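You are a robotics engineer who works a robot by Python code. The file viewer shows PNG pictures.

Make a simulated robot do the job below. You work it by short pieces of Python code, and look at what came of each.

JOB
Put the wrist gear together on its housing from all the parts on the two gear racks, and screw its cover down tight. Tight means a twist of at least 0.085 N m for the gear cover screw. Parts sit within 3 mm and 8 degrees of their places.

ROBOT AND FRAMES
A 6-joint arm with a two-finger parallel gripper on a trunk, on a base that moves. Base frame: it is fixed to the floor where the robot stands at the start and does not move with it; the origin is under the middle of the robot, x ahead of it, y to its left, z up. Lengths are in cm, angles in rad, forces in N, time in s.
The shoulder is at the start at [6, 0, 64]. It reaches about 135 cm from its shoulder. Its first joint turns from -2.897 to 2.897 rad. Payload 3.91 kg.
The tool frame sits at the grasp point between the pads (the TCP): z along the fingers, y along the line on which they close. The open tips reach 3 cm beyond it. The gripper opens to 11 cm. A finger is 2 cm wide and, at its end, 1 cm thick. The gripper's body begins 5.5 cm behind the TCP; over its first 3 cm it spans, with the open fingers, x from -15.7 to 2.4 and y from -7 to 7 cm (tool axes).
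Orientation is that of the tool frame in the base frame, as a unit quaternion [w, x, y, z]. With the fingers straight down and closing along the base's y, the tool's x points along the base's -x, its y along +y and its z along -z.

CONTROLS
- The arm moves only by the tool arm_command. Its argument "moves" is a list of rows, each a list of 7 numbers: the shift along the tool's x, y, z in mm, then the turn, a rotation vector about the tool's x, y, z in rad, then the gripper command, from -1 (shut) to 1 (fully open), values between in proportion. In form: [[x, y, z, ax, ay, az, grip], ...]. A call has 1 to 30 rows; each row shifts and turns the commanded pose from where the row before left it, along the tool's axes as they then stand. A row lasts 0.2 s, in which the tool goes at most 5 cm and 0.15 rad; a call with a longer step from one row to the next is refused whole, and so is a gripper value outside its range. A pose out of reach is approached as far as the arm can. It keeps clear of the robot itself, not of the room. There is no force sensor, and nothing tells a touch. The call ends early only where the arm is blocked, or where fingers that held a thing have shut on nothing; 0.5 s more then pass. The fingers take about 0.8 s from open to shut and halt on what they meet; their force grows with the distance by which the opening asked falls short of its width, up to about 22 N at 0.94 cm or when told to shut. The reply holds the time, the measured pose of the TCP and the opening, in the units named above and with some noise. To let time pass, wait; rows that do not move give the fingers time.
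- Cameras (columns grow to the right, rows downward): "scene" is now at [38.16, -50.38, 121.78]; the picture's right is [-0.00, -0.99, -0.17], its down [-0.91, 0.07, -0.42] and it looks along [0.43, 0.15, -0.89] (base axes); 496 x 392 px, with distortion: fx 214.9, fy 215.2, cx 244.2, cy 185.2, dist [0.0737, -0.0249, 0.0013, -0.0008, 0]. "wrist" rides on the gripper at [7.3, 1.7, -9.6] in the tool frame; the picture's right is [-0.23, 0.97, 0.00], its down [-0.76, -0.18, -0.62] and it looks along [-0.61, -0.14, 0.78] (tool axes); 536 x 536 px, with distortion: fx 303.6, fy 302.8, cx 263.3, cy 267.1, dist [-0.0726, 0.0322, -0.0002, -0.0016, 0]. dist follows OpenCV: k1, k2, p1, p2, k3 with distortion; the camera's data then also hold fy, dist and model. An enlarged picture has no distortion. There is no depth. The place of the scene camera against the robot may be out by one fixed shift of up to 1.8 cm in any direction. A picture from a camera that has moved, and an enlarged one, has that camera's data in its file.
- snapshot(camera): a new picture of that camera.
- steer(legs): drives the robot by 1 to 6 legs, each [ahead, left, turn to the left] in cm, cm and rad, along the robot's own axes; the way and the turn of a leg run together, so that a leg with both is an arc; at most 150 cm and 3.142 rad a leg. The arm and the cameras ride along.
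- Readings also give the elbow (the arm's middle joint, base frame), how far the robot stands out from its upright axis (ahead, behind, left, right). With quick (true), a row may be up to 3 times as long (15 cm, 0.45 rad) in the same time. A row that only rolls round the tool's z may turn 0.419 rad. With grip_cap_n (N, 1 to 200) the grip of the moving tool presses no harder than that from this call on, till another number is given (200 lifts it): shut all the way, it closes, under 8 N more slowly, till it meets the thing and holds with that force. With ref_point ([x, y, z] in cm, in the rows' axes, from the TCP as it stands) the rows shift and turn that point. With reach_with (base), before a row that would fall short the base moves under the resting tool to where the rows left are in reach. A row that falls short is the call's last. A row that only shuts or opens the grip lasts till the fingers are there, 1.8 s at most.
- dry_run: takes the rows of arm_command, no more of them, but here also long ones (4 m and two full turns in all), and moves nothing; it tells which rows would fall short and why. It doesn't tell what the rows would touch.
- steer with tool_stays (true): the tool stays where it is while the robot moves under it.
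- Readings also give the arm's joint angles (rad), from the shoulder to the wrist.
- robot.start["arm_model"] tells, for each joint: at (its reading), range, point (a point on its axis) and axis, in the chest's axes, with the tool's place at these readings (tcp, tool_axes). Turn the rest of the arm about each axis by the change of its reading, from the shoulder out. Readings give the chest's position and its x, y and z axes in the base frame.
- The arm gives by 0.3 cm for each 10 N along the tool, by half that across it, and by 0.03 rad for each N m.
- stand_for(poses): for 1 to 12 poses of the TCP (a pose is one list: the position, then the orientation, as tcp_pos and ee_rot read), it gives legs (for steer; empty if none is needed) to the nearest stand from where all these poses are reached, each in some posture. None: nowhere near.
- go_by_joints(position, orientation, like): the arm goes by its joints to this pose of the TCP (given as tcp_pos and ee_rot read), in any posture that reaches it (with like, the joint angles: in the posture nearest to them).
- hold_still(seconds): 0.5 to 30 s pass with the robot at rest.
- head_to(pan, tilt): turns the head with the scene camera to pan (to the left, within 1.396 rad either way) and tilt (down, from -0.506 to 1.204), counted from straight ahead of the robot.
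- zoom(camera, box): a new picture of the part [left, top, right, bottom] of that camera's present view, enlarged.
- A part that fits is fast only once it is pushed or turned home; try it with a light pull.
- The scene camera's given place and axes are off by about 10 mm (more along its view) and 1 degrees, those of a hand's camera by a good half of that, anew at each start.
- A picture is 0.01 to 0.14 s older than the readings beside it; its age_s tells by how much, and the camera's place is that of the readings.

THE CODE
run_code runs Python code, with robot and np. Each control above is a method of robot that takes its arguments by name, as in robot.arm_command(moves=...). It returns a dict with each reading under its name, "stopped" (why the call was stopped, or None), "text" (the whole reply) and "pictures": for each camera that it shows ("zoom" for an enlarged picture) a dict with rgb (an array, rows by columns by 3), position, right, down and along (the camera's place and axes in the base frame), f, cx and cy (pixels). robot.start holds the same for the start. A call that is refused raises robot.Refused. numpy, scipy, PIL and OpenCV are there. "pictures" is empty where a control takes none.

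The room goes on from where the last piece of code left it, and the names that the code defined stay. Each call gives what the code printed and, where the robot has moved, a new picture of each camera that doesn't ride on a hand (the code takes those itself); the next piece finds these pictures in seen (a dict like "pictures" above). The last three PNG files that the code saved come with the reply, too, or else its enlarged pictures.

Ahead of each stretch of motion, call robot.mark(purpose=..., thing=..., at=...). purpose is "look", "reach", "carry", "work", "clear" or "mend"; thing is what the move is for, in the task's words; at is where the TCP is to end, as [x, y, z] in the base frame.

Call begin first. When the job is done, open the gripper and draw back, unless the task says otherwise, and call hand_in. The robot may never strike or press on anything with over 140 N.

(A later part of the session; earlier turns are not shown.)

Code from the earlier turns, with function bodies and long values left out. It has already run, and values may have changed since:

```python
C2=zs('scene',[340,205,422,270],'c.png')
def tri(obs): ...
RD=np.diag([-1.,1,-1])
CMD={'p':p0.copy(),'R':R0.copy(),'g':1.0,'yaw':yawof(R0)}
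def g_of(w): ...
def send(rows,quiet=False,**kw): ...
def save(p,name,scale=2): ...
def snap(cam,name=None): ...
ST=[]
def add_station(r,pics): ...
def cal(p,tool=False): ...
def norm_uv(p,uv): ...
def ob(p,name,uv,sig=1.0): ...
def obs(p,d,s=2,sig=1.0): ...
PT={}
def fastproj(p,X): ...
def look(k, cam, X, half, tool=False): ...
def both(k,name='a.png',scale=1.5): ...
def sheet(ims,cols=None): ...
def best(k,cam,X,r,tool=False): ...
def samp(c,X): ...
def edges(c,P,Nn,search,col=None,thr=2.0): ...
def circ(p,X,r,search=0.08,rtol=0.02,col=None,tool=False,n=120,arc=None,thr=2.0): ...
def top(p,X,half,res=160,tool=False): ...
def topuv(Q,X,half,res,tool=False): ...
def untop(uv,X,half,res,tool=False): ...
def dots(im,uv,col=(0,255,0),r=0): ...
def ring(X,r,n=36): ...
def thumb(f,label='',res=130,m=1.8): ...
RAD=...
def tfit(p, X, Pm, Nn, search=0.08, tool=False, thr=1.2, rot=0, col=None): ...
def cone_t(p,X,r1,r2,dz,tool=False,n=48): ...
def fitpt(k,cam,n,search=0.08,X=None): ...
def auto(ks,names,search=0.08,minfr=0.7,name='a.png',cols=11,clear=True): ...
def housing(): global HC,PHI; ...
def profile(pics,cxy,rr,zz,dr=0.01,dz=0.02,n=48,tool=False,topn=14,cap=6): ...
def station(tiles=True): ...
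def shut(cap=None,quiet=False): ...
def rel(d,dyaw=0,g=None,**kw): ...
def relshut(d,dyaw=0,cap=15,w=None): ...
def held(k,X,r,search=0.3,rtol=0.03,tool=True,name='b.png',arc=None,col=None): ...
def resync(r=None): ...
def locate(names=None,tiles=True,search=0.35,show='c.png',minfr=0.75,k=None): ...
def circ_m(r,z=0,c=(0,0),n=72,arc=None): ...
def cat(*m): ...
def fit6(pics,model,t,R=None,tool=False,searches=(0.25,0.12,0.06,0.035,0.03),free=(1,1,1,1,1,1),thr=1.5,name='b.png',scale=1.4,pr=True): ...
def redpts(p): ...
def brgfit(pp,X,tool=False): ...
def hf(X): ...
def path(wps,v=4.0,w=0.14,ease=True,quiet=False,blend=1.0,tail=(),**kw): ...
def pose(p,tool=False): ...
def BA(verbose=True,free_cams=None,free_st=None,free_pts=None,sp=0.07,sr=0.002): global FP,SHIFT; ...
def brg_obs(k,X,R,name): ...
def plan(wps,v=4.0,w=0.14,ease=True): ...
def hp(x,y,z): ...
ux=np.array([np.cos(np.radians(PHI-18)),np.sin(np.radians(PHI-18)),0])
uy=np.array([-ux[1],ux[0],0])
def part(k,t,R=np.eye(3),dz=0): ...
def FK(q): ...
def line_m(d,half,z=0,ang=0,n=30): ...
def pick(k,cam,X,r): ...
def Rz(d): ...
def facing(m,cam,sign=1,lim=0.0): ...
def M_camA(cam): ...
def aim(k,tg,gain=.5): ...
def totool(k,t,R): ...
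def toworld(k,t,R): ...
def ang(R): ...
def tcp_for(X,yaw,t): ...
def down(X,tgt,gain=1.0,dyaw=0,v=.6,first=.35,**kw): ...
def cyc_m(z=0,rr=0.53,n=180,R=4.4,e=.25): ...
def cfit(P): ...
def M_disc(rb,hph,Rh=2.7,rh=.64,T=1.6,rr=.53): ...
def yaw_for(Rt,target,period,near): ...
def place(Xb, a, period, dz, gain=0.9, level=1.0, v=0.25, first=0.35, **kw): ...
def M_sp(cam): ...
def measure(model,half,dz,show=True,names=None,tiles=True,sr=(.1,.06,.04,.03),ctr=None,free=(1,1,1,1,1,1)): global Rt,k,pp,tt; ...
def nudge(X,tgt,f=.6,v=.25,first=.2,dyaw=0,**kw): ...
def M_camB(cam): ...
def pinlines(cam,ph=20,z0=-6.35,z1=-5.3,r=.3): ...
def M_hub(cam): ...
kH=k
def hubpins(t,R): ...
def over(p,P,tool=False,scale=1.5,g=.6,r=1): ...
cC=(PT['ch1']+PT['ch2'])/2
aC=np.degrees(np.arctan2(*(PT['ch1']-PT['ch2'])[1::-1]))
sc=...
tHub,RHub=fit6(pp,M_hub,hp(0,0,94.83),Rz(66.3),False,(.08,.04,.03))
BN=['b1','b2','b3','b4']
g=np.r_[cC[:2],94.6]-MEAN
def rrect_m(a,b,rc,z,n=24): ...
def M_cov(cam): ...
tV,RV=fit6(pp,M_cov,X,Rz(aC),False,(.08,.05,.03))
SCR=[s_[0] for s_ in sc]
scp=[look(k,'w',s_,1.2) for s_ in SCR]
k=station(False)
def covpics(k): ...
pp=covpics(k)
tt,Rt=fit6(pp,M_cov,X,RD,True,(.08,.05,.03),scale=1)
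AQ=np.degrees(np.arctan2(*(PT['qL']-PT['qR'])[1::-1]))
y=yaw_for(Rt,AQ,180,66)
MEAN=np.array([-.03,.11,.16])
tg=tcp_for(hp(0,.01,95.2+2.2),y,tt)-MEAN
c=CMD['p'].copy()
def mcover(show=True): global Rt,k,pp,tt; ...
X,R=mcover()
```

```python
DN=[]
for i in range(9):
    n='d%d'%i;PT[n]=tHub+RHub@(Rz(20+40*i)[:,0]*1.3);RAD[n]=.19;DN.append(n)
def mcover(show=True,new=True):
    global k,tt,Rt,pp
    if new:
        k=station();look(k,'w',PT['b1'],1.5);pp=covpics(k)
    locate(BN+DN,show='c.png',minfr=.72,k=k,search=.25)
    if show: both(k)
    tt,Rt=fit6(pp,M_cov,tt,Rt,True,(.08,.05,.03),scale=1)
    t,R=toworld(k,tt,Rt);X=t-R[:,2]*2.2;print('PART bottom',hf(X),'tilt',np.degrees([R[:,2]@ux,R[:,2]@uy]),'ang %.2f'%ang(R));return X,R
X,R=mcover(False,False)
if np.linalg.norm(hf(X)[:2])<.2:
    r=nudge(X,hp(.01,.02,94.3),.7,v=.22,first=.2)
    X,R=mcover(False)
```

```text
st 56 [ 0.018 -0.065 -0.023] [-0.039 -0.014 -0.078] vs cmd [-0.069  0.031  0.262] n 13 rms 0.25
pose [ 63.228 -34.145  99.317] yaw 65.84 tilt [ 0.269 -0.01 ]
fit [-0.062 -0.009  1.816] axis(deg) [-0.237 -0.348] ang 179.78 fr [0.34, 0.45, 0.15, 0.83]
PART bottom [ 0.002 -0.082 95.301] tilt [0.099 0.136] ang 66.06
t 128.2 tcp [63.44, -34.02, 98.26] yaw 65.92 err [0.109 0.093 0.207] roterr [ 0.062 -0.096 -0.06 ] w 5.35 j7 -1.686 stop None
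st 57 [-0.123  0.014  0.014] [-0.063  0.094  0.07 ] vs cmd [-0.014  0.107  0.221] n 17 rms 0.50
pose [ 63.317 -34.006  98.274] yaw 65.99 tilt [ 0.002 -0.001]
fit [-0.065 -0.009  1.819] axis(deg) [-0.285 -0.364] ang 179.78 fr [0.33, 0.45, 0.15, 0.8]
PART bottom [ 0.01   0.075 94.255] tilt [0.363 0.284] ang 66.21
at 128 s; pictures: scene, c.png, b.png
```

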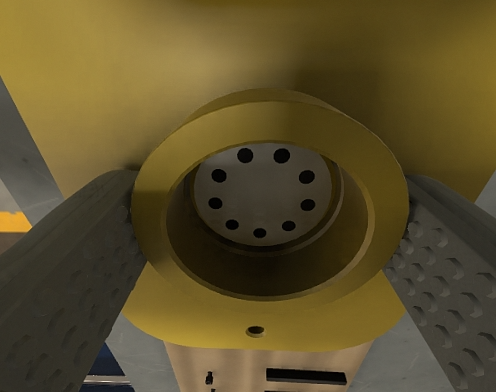

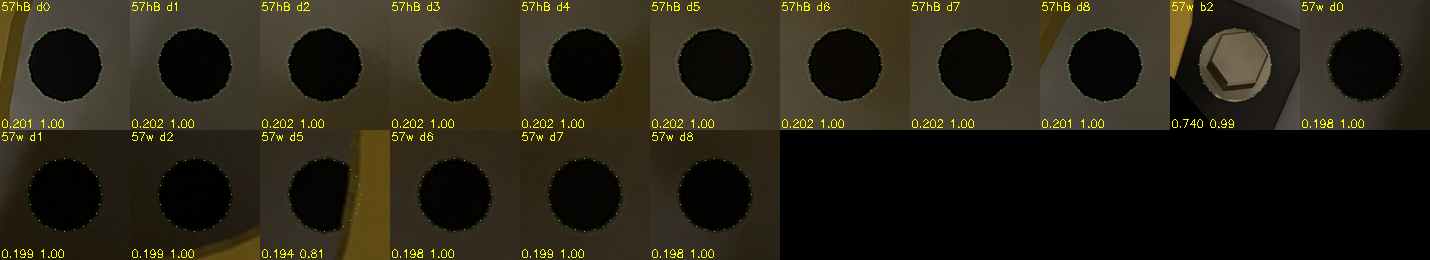

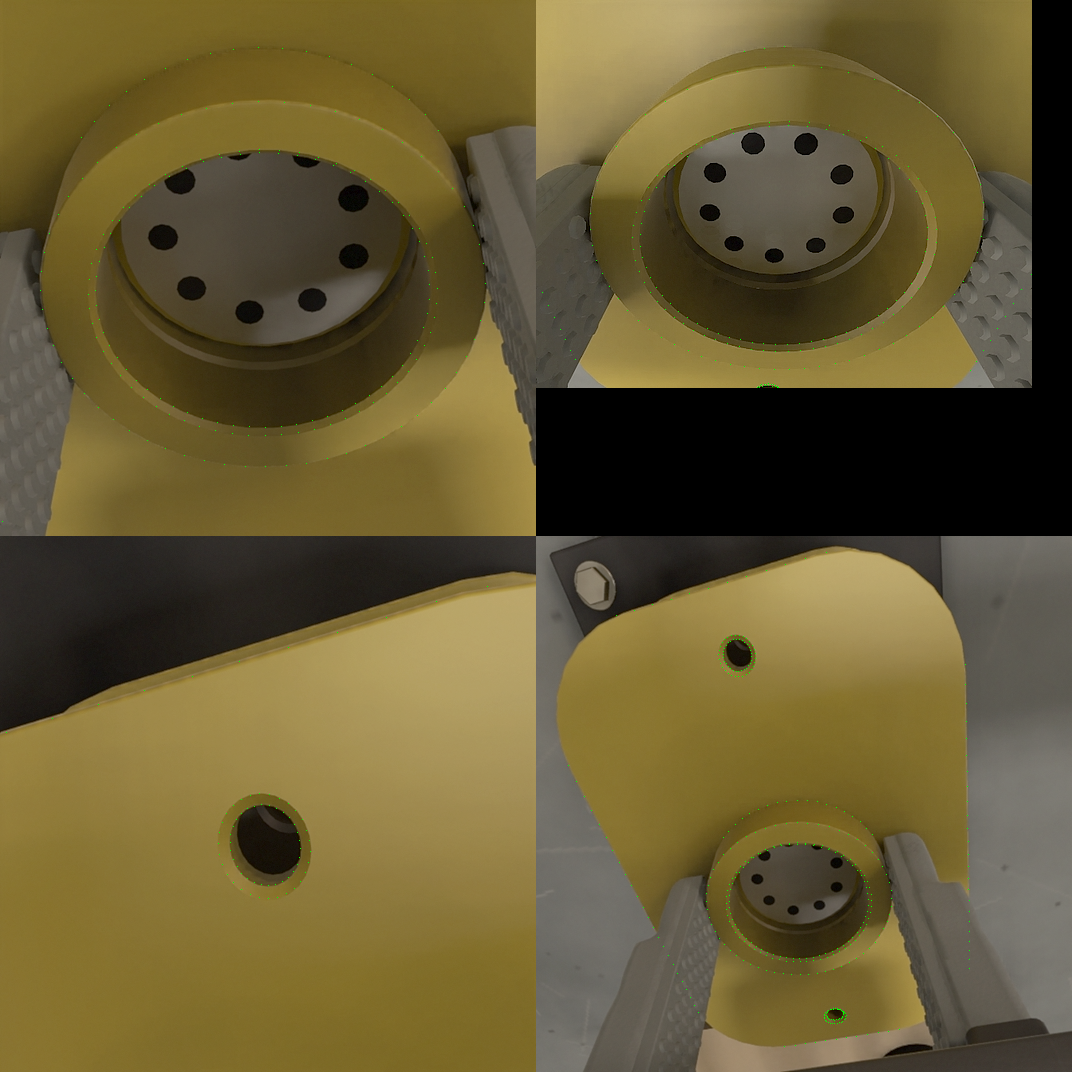

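```python
for n in DN: RAD[n]=.2
r=nudge(X,hp(.0,.01,92.0),.7,v=.45,first=.1)
X,R=mcover(True)
def holecheck(k,q='qR',cam='w',name='b.png'):
    p=look(k,cam,PT[q]+[0,0,.4],.75);z=zavg_(p)
    im=over(z,np.r_[ring(PT[q]+[0,0,-.08],.31,24),ring(PT[q]+[0,0,.02],.39,24)],g=.45,scale=1.8);save(im,name,1);return z
def zavg_(p): return p
z=holecheck(k)
```

```text
t 130.1 tcp [63.31, -34.11, 96.19] yaw 65.92 err [0.004 0.042 0.392] roterr [ 0.125 -0.192 -0.06 ] w 5.35 j7 -1.689 stop None
st 58 [ 0.025  0.037 -0.091] [-0.155  0.021  0.06 ] vs cmd [0.029 0.079 0.301] n 19 rms 0.31
pose [ 63.335 -34.073  96.099] yaw 65.98 tilt [ 0.172 -0.03 ]
fit [-0.066 -0.007  1.829] axis(deg) [-0.391 -0.279] ang 179.78 fr [0.28, 0.32, 0.14, 0.78]
PART bottom [ 0.066  0.021 92.071] tilt [0.111 0.348] ang 66.20
at 130 s; pictures: scene, c.png, a.png, b.png
```

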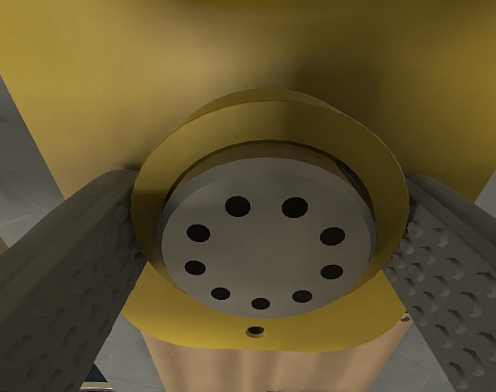

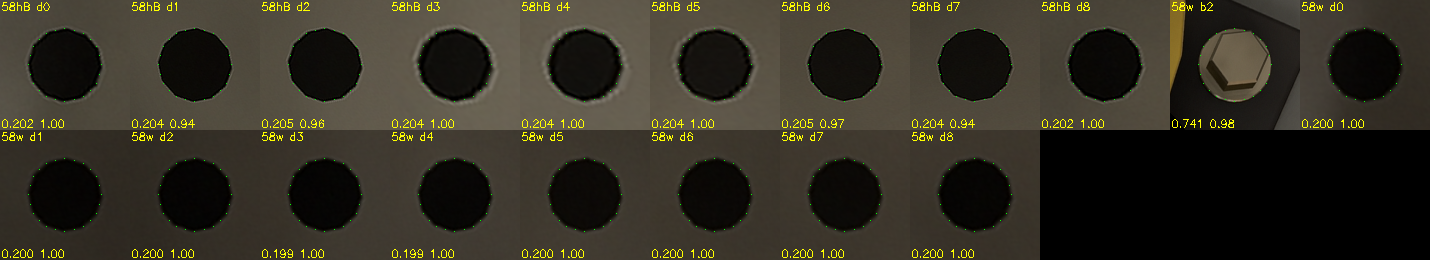

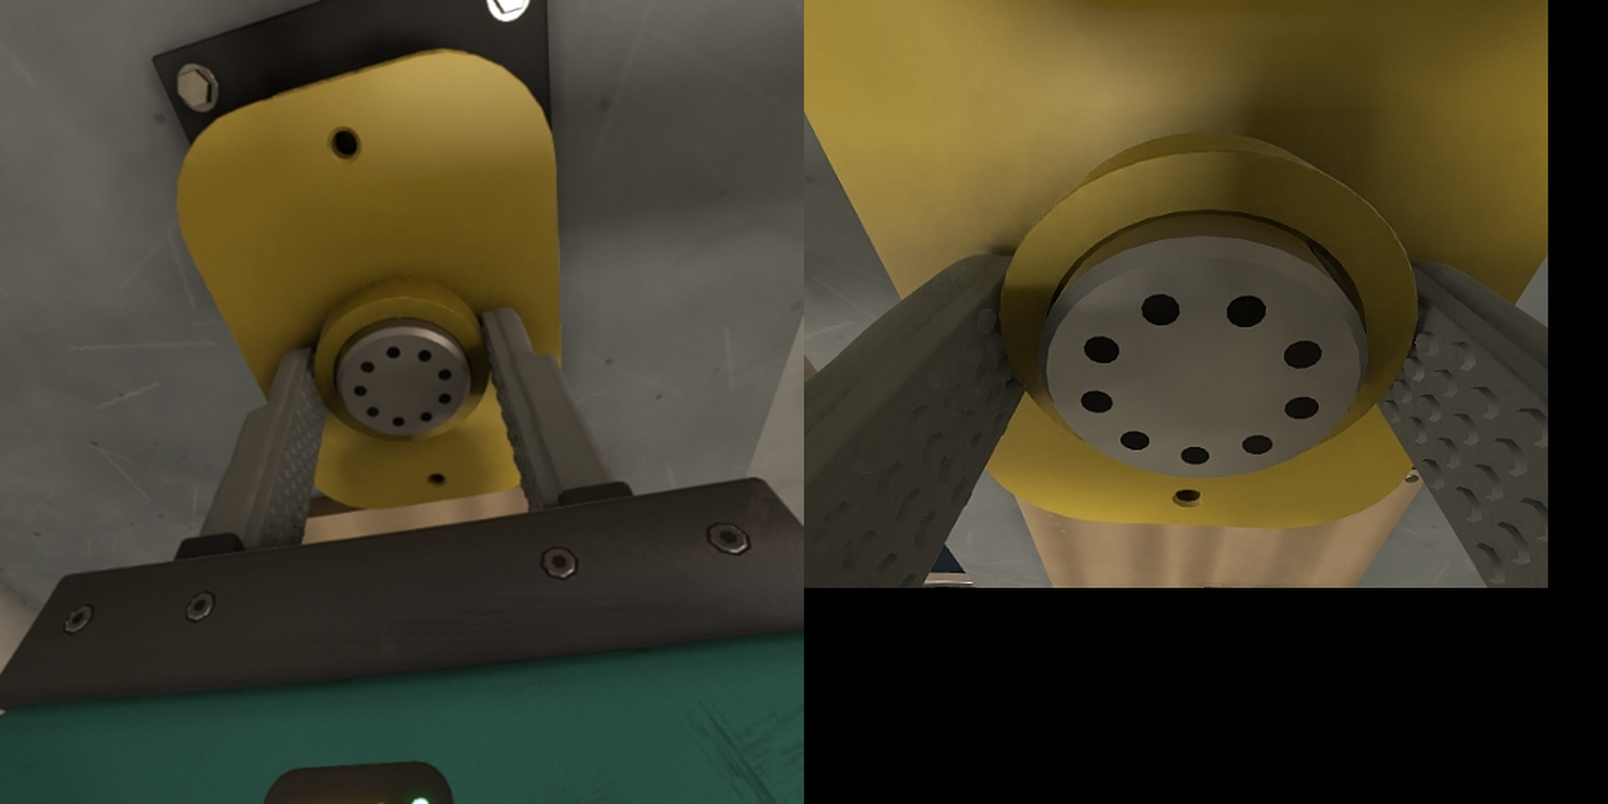

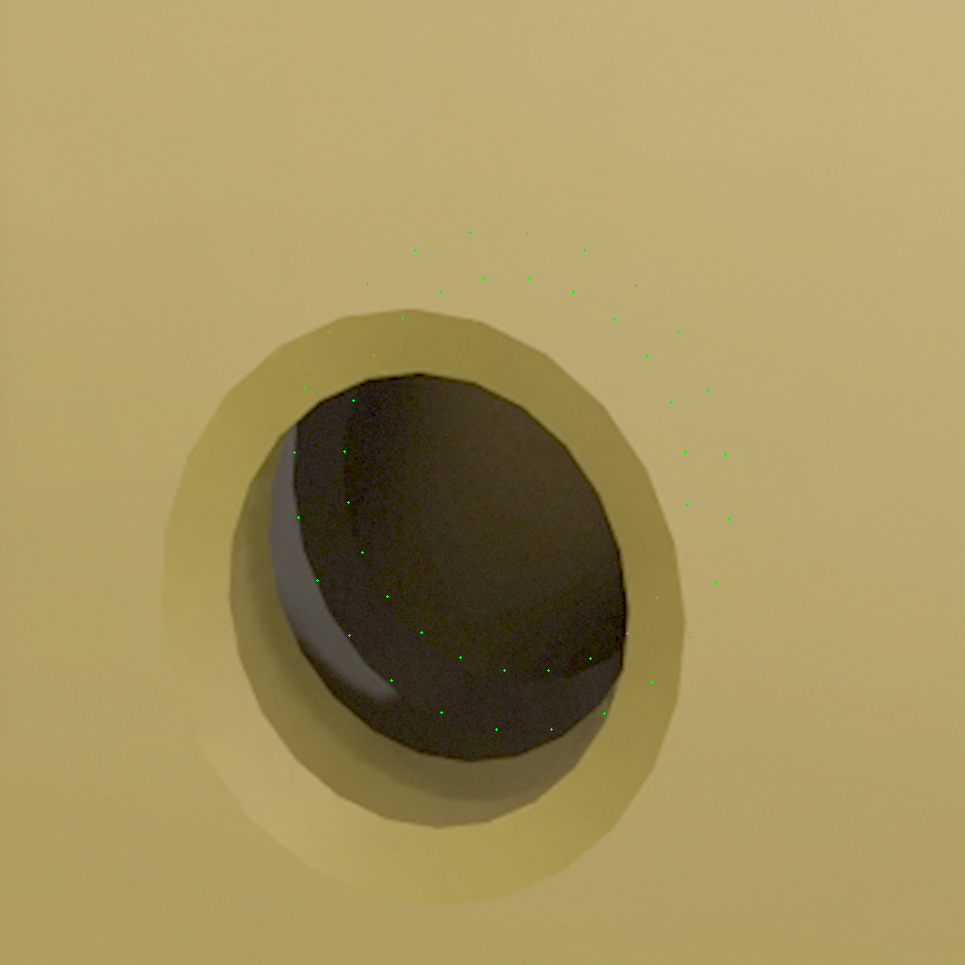

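```python
r=nudge(X,hp(.0,.0,91.78),.9,v=.12,first=.3)
X,R=mcover(False);z=holecheck(k,name='a.png')
```

```text
t 131.2 tcp [63.24, -34.07, 95.84] yaw 65.92 err [-0.004  0.076  0.333] roterr [ 0.187 -0.288 -0.06 ] w 5.35 j7 -1.691 stop None
st 59 [ 0.007 -0.006  0.014] [-0.197  0.089  0.04 ] vs cmd [0.003 0.07  0.347] n 19 rms 0.44
pose [ 63.247 -34.076  95.854] yaw 65.96 tilt [ 0.2   -0.009]
fit [-0.063 -0.009  1.826] axis(deg) [-0.228 -0.32 ] ang 179.76 fr [0.27, 0.26, 0.14, 0.77]
PART bottom [-0.011 -0.012 91.827] tilt [0.134 0.155] ang 66.19
at 131 s; pictures: scene, c.png, b.png, a.png
```

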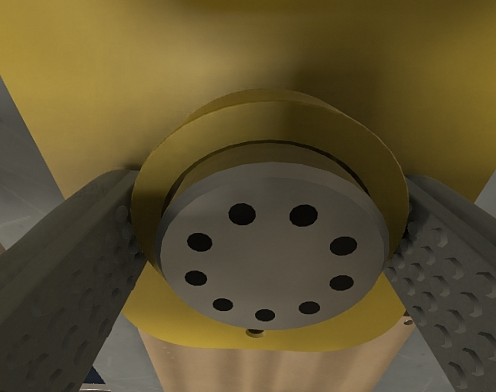

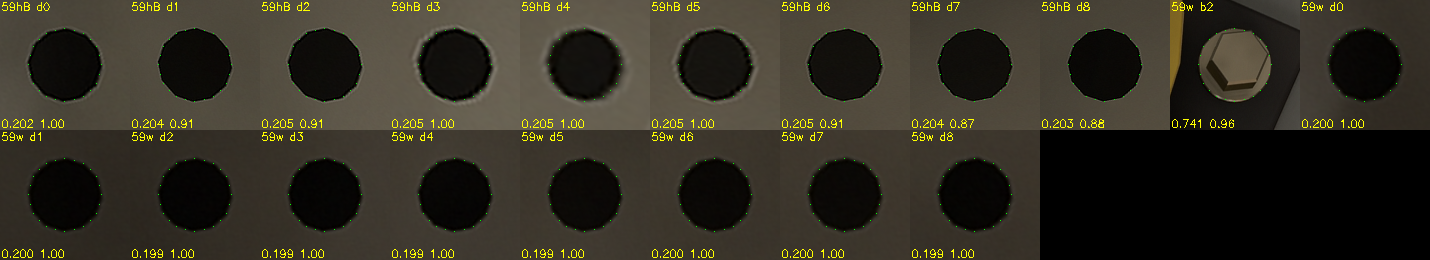

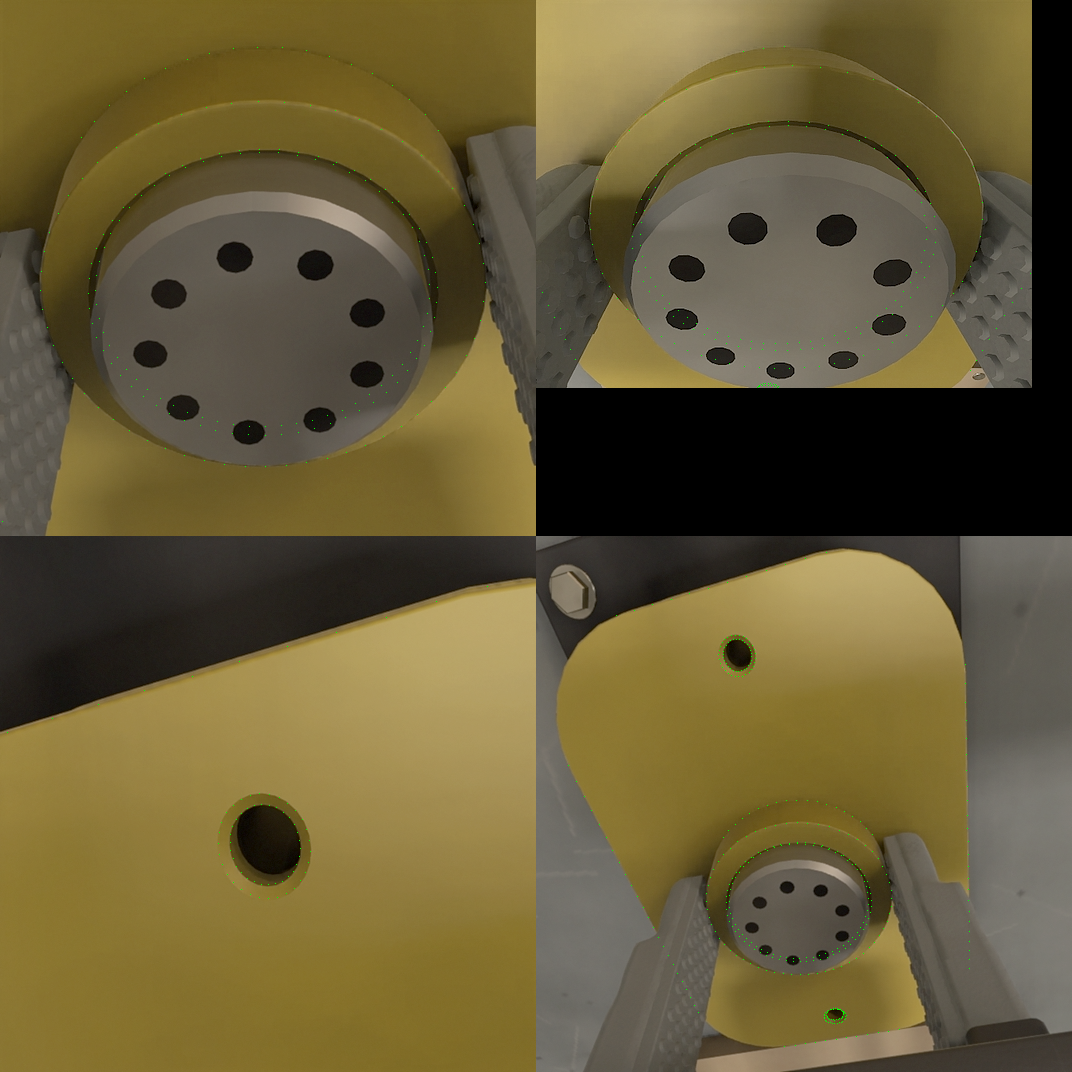

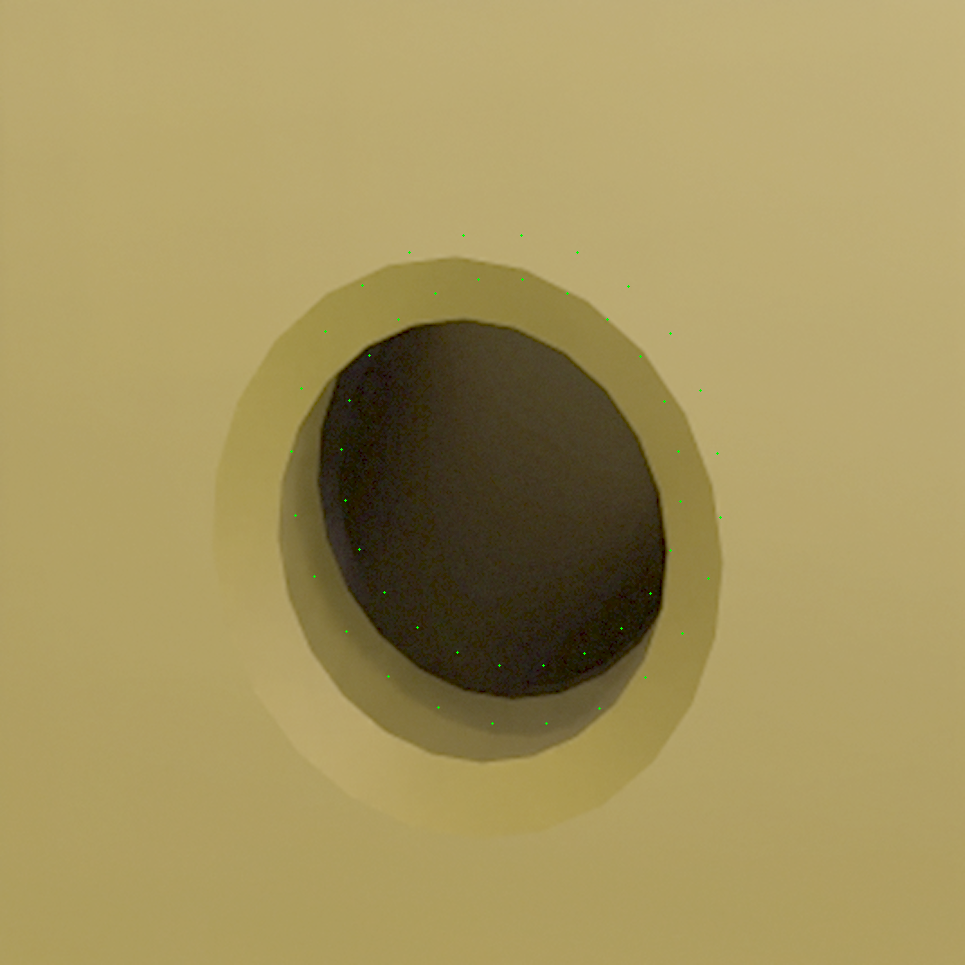

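```python
robot.mark(purpose='clear',thing='cover',at=[63.25,-34.08,95.9])
r=send([[0,0,0,0,0,0,g_of(6.3)]]*2)
tw,Rw=toworld(k,tt,Rt)
k=station();look(k,'w',PT['b1'],1.5);pp=covpics(k);locate(BN+DN,show=None,minfr=.72,k=k,search=.25)
tCov,RCov=fit6(pp,M_cov,tw,Rw,False,(.08,.05,.03),name=None);print(hf(tCov))
for s_,n in((1,'hL'),(-1,'hR')): PT[n]=tCov+RCov@[s_*6.4,0,-1.39];RAD[n]=.428;print(n,hf(PT[n]))
ims=[]
for i,s_ in enumerate(SCR):
    ps=[scp[i],C2]+[p for p in (best(2,'w',s_,.7),best(1,'w',s_,.7),best(kH,'h',s_,.7)) if p is not None]
    fs=[circ(p,s_,.35,.15,.03) for p in ps[:2]];X,e=tri([(cal(f['p']),f['uv']) for f in fs]);print(X,e,[f['r'] for f in fs]);SCR[i]=X
    print(profile(ps[:2],X,(.2,.7),(86.5,88),topn=7));ims+=[thumb(f,'',400,2.2) for f in fs]
save((255*(sheet(ims)/255.)**.5).astype(np.uint8),'a.png',1)
```

```text
t 132.2 tcp [63.4, -34.04, 95.78] yaw 65.92 err [0.156 0.106 0.273] roterr [ 0.221 -0.13  -0.06 ] w 6.25 j7 -1.691 stop None
st 60 [-0.107 -0.007 -0.076] [-0.223  0.02   0.047] vs cmd [0.049 0.099 0.197] n 19 rms 0.50
pose [ 63.293 -34.047  95.704] yaw 65.97 tilt [ 0.11  -0.002]
fit [ 63.286 -34.023  94.025] axis(deg) [0.243 0.155] ang 66.22 fr [0.26, 0.25, 0.13, 0.77]
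[-0.007 -0.006 94.025]
hL [-0.013  6.388 92.609]
hR [-0.009 -6.412 92.662]
[ 44.537 -62.957  87.752] [0.03600174733643153, 0.03600174733643035] [np.float64(0.3576540634166087), np.float64(0.3297530297103771)]
[(87.9, 0.38, 0.39), (87.84, 0.44, 0.41), (87.78, 0.3, 0.36), (87.7, 0.29, 0.37), (87.66, 0.47, 0.38), (87.6, 0.26, 0.37), (87.5, 0.22, 0.38)]
[ 42.346 -67.964  87.802] [0.009586213235220912, 0.009586213235206599] [np.float64(0.3289437385739311), np.float64(0.3307958967004852)]
[(87.9, 0.37, 0.43), (87.8, 0.47, 0.59), (87.8, 0.33, 0.7), (87.74, 0.5, 0.56), (87.72, 0.28, 0.51), (87.56, 0.22, 0.44), (86.68, 0.37, 0.39)]
at 132 s; pictures: scene, a.png
```

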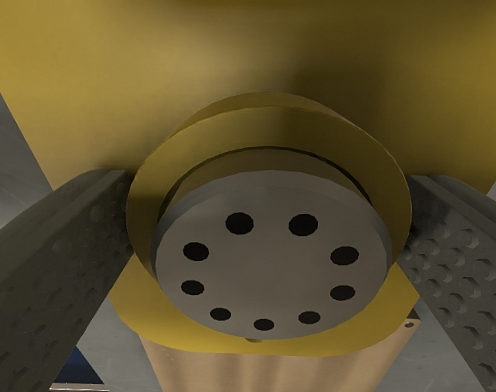

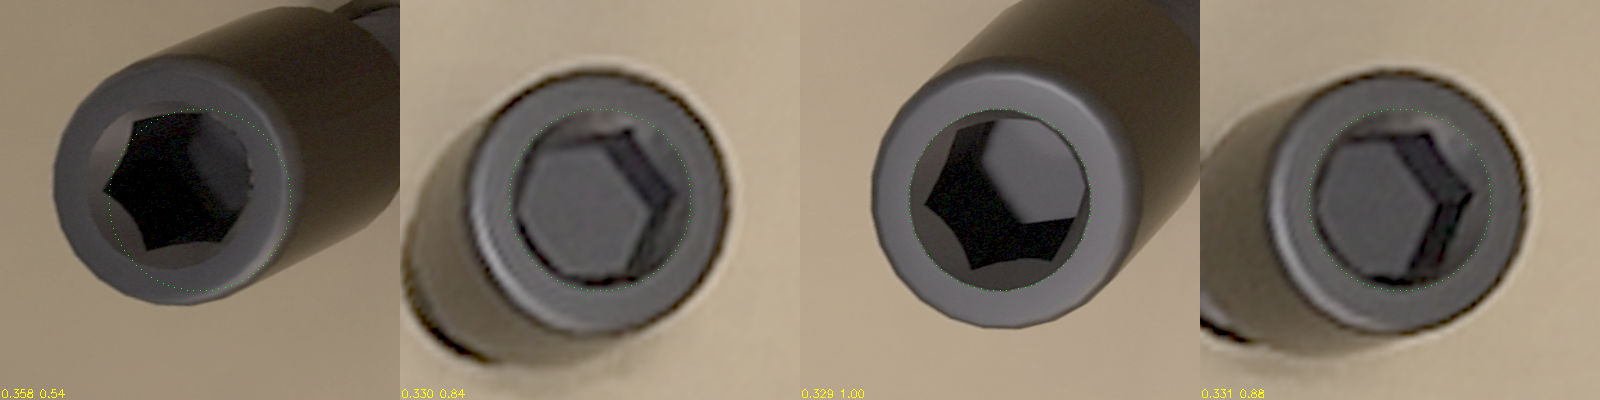

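```python
SCR[0]=np.array([44.56,-62.96,87.76]);SCR[1][2]=87.76
for n in ('hL','hR'): PT[n][2]=92.635
MEAN=np.array([0.05,.08,.25])
robot.mark(purpose='reach',thing='first cover screw',at=[44.56,-62.96,89.95])
c=CMD['p'].copy();g=np.r_[SCR[0][:2],91.9]-MEAN
r=path([(c+[0,0,1.5],None,None),(c+[0,0,2.8],None,None),(c+[-1,-1.6,3.7],None,None),(g+[5,7.6,7],None,g_of(4)),(g+[1,1.5,4.6],85,g_of(2.6)),(g+[0,0,1.8],85,None),(g,85,None)],v=3.2)
k=station(False);both(k)
def hex_m(af=.255,rc=.33,n=60,z=None):
    th=np.radians((np.arange(n)+.5)*360/n);ph=(th+np.pi/6)%(np.pi/3)-np.pi/6;r_=af/np.cos(ph);a=th-ph
    return np.c_[r_*np.cos(th),r_*np.sin(th),-(rc-r_) if z is None else np.full(n,z)],np.c_[np.cos(a),np.sin(a),0*a]
def M_scr0(cam): return cat(circ_m(.33,0,n=48),facing(circ_m(.49,-.02,n=48),cam,-1,-.1),facing(circ_m(.495,-.58,n=48),cam,1,.12))
def scrpics(k,X,tool=False): return [look(k,c_,X,1.0,tool) for c_ in 'wh']
def bright(p,g=.5): q=dict(p);q['rgb']=(255*(p['rgb']/255.)**g).astype(np.uint8);return q
pp=[bright(p) for p in scrpics(k,SCR[0])];save(sheet(pp),'c.png',1.4)
X=held(k,SCR[0],.485,.25,.008,False,None)
tS,RS=fit6(pp,M_scr0,X,None,False,(.06,.04,.02,.015),(1,1,1,0,0,0));print(totool(k,tS,RS)[0])
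```

```text
t 135.6 tcp [44.47, -63.1, 91.82] yaw 85.06 err [-0.04 -0.06  0.17] roterr [ 0.232 -0.253  0.056] w 2.52 j7 -2.513 stop None
centre [ 44.597 -62.965  87.839] miss 0.000 r [0.485, 0.49] fr [0.83, 0.76]
fit [ 44.597 -62.967  87.861] axis(deg) [ 0. -0.] ang 0.00 fr [0.8, 0.88]
[-0.126 -0.099  3.96 ]
at 136 s; pictures: scene, a.png, c.png, b.png
```

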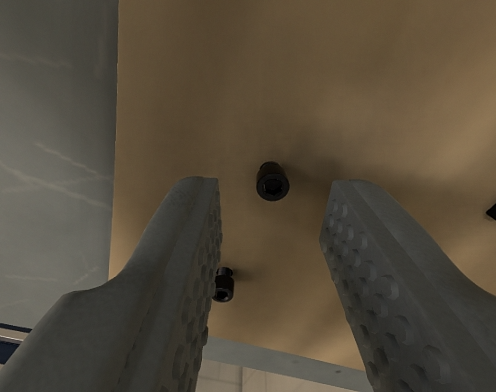

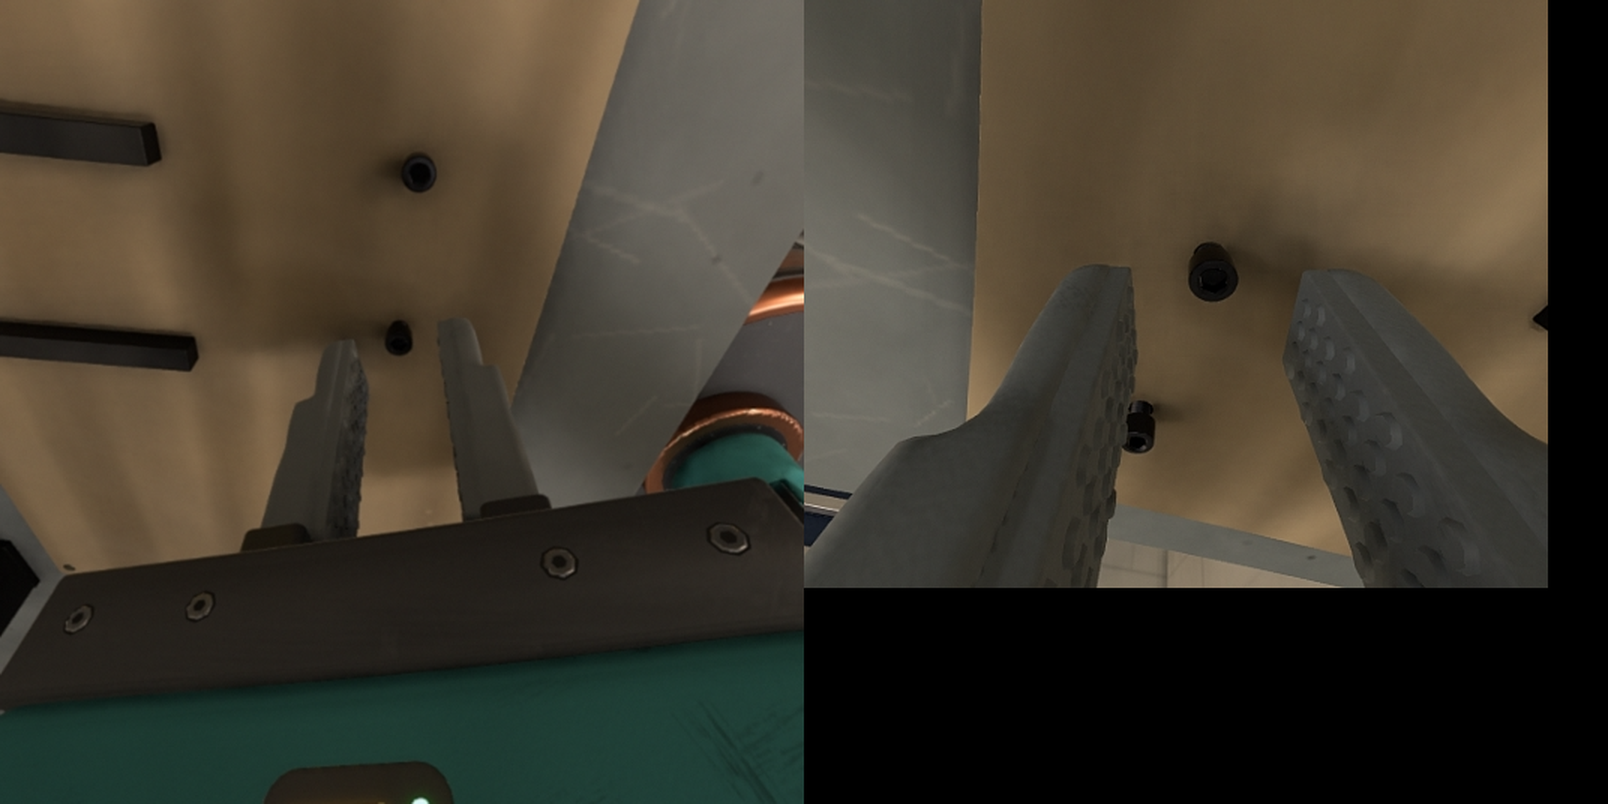

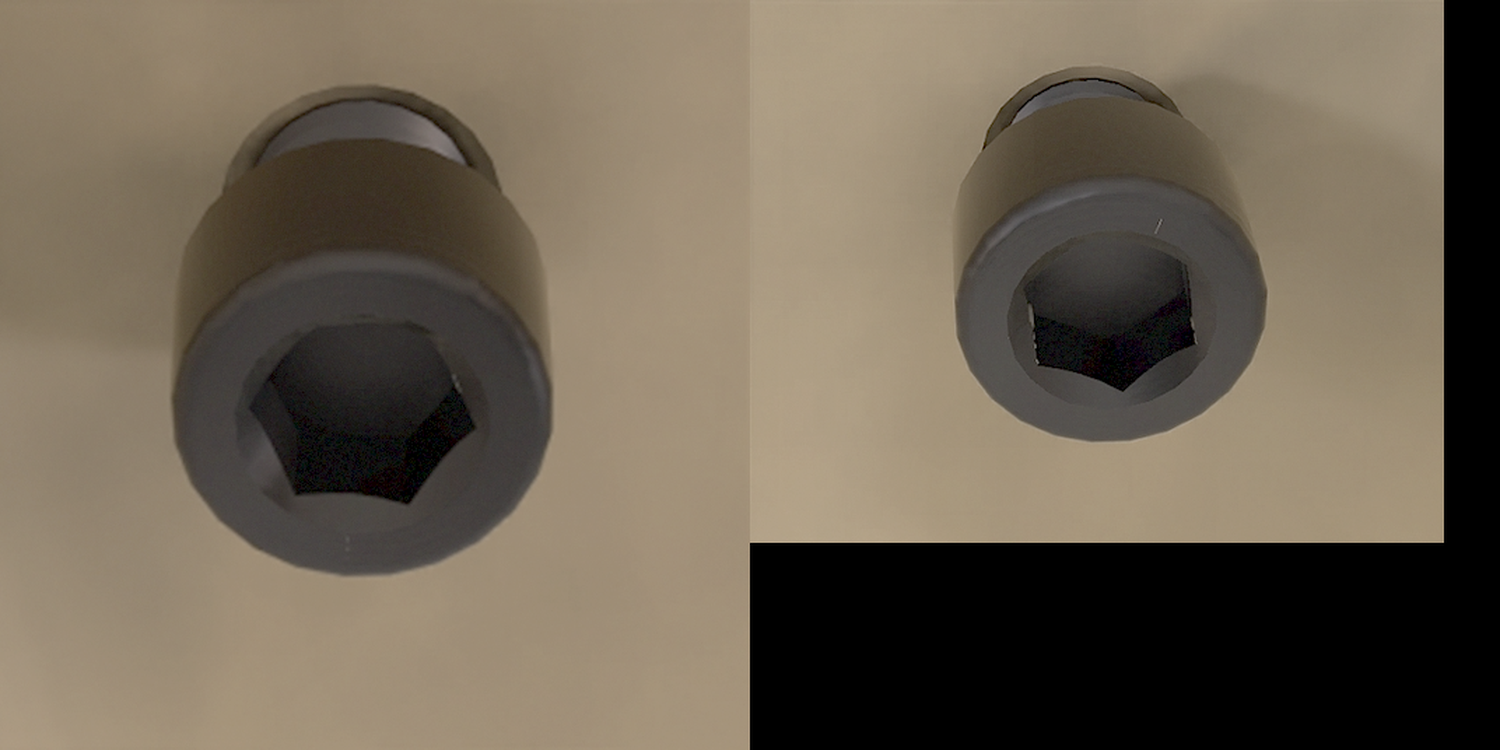

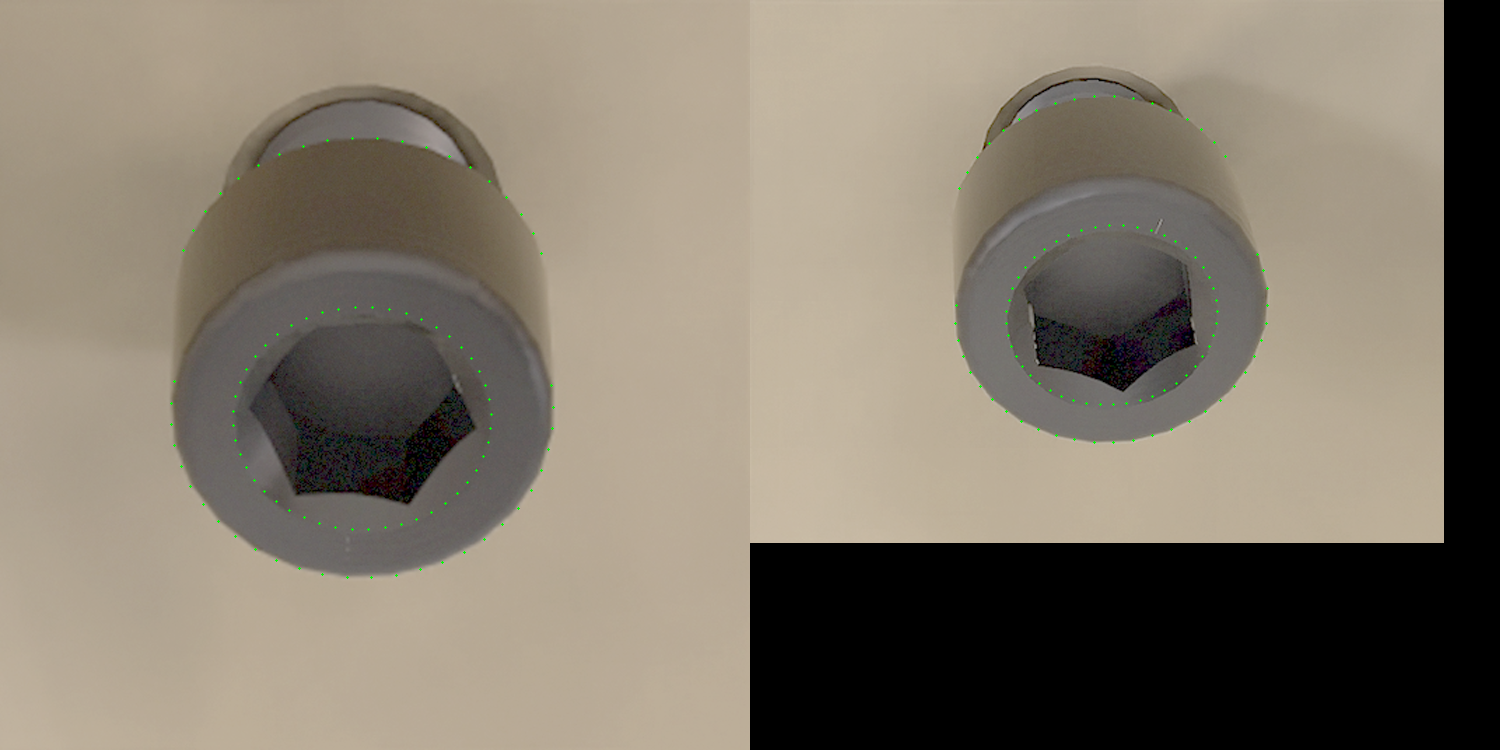

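```python
tg=aim(k,tS+[0,0,2.25],.8)
r=path([(tg+[0,0,.9],None,g_of(2.0)),(tg,None,None)],v=.6)
def M_scr0(cam): return cat(circ_m(.328,0,n=48),facing(circ_m(.49,-.03,n=48),cam,-1,-.1),facing(circ_m(.495,-.57,n=48),cam,1,.12))
def scr(k,X,tool=True,search=.25,name='b.png',R=None,free=(1,1,1,0,0,0)):
    global pp
    pp=[bright(p) for p in scrpics(k,X,tool)]
    if search: X=held(k,X,.485,search,.008,tool,None)
    return fit6(pp,M_scr0,X,(RD if tool else None) if R is None else R,tool,(.06,.04,.02,.015),free,name=name)
k=station(False);tt,Rt=scr(k,totool(k,tS,RS)[0])
```

```text
t 137.0 tcp [44.72, -62.81, 90.11] yaw 85.06 err [0.101 0.125 0.185] roterr [ 0.239 -0.092  0.056] w 2.16 j7 -2.508 stop None
centre [0.029 0.107 2.262] miss 0.004 r [0.487, 0.491] fr [0.8, 0.57]
fit [0.035 0.109 2.229] axis(deg) [ 0. -0.] ang -180.00 fr [0.77, 0.98]
at 137 s; pictures: scene, b.png
```

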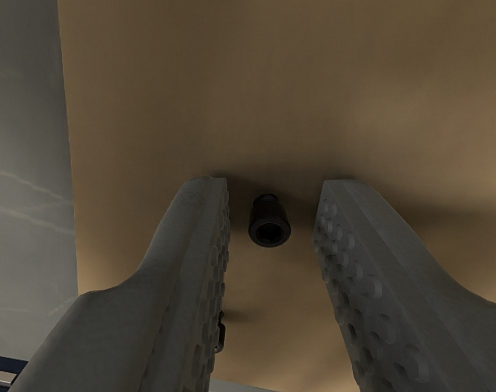

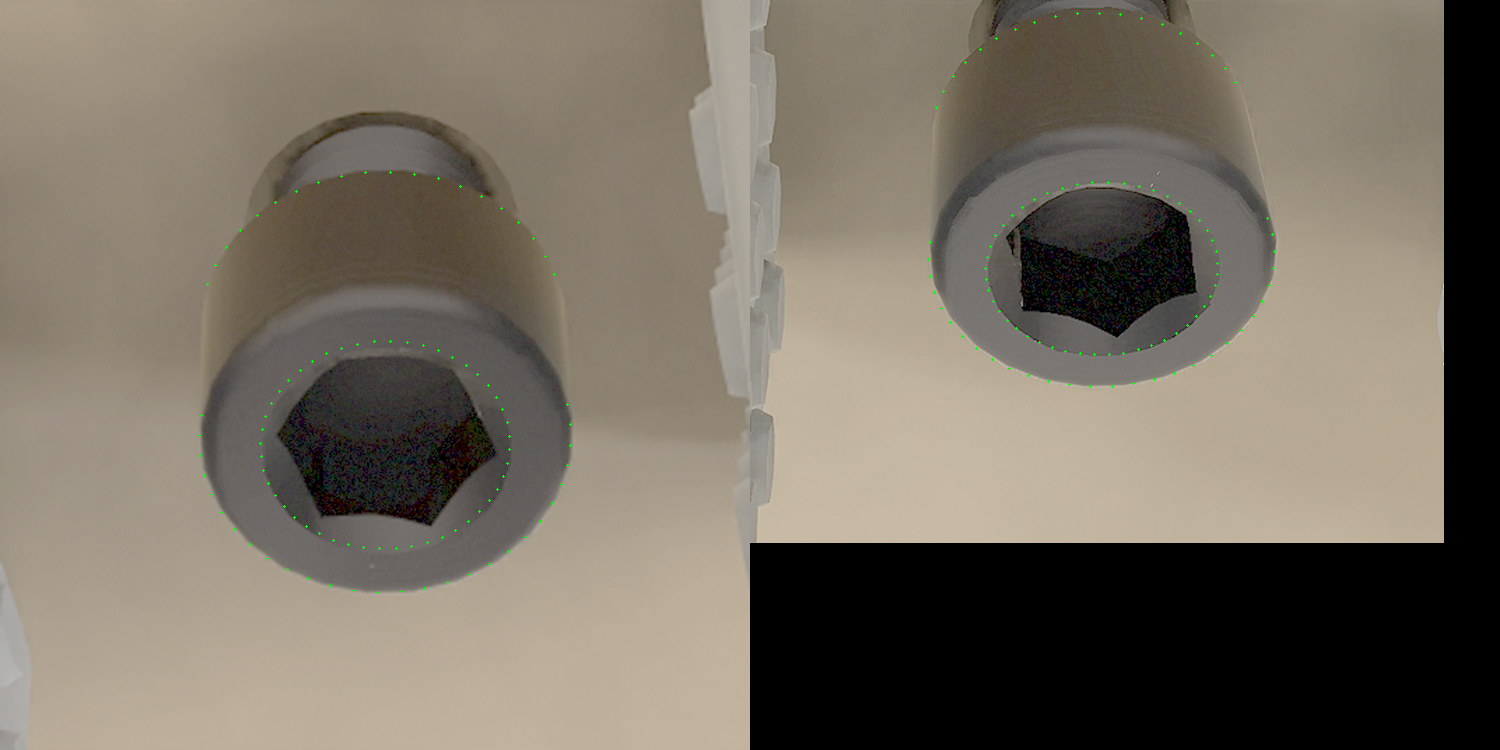

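```python
r=rel(ST[k]['R']@[0.02,.06,0],0,g_of(1.6),tail=(-1,))
robot.mark(purpose='carry',thing='first cover screw',at=[65.87,-28.17,96.3])
r=rel([0,0,2.6],v=.6)
k=station(False);tt,Rt=scr(k,[0,0,2.25])
qq=[bright(look(k,c_,[0,0,3.3],1.7,True)) for c_ in 'wh']
save(sheet([over(p,np.concatenate([ring(tt+[0,0,z],.3,16) for z in (1.6,2.2)]),True,g=1) for p in qq]),'a.png',1)
```

```text
t 138.1 tcp [44.49, -62.91, 90.16] yaw 85.22 err [-0.068  0.04   0.235] roterr [ 0.324 -0.014  0.218] w 0.89 j7 -2.508 stop None
t 139.9 tcp [44.46, -63.05, 92.57] yaw 85.22 err [-0.098 -0.1    0.045] roterr [ 0.401 -0.099  0.218] w 0.85 j7 -2.508 stop None
centre [-0.022 -0.004  2.246] miss 0.002 r [0.484, 0.488] fr [0.57, 0.52]
fit [-0.02   0.001  2.212] axis(deg) [ 0. -0.] ang -180.00 fr [0.69, 0.99]
at 140 s; pictures: scene, b.png, a.png
```

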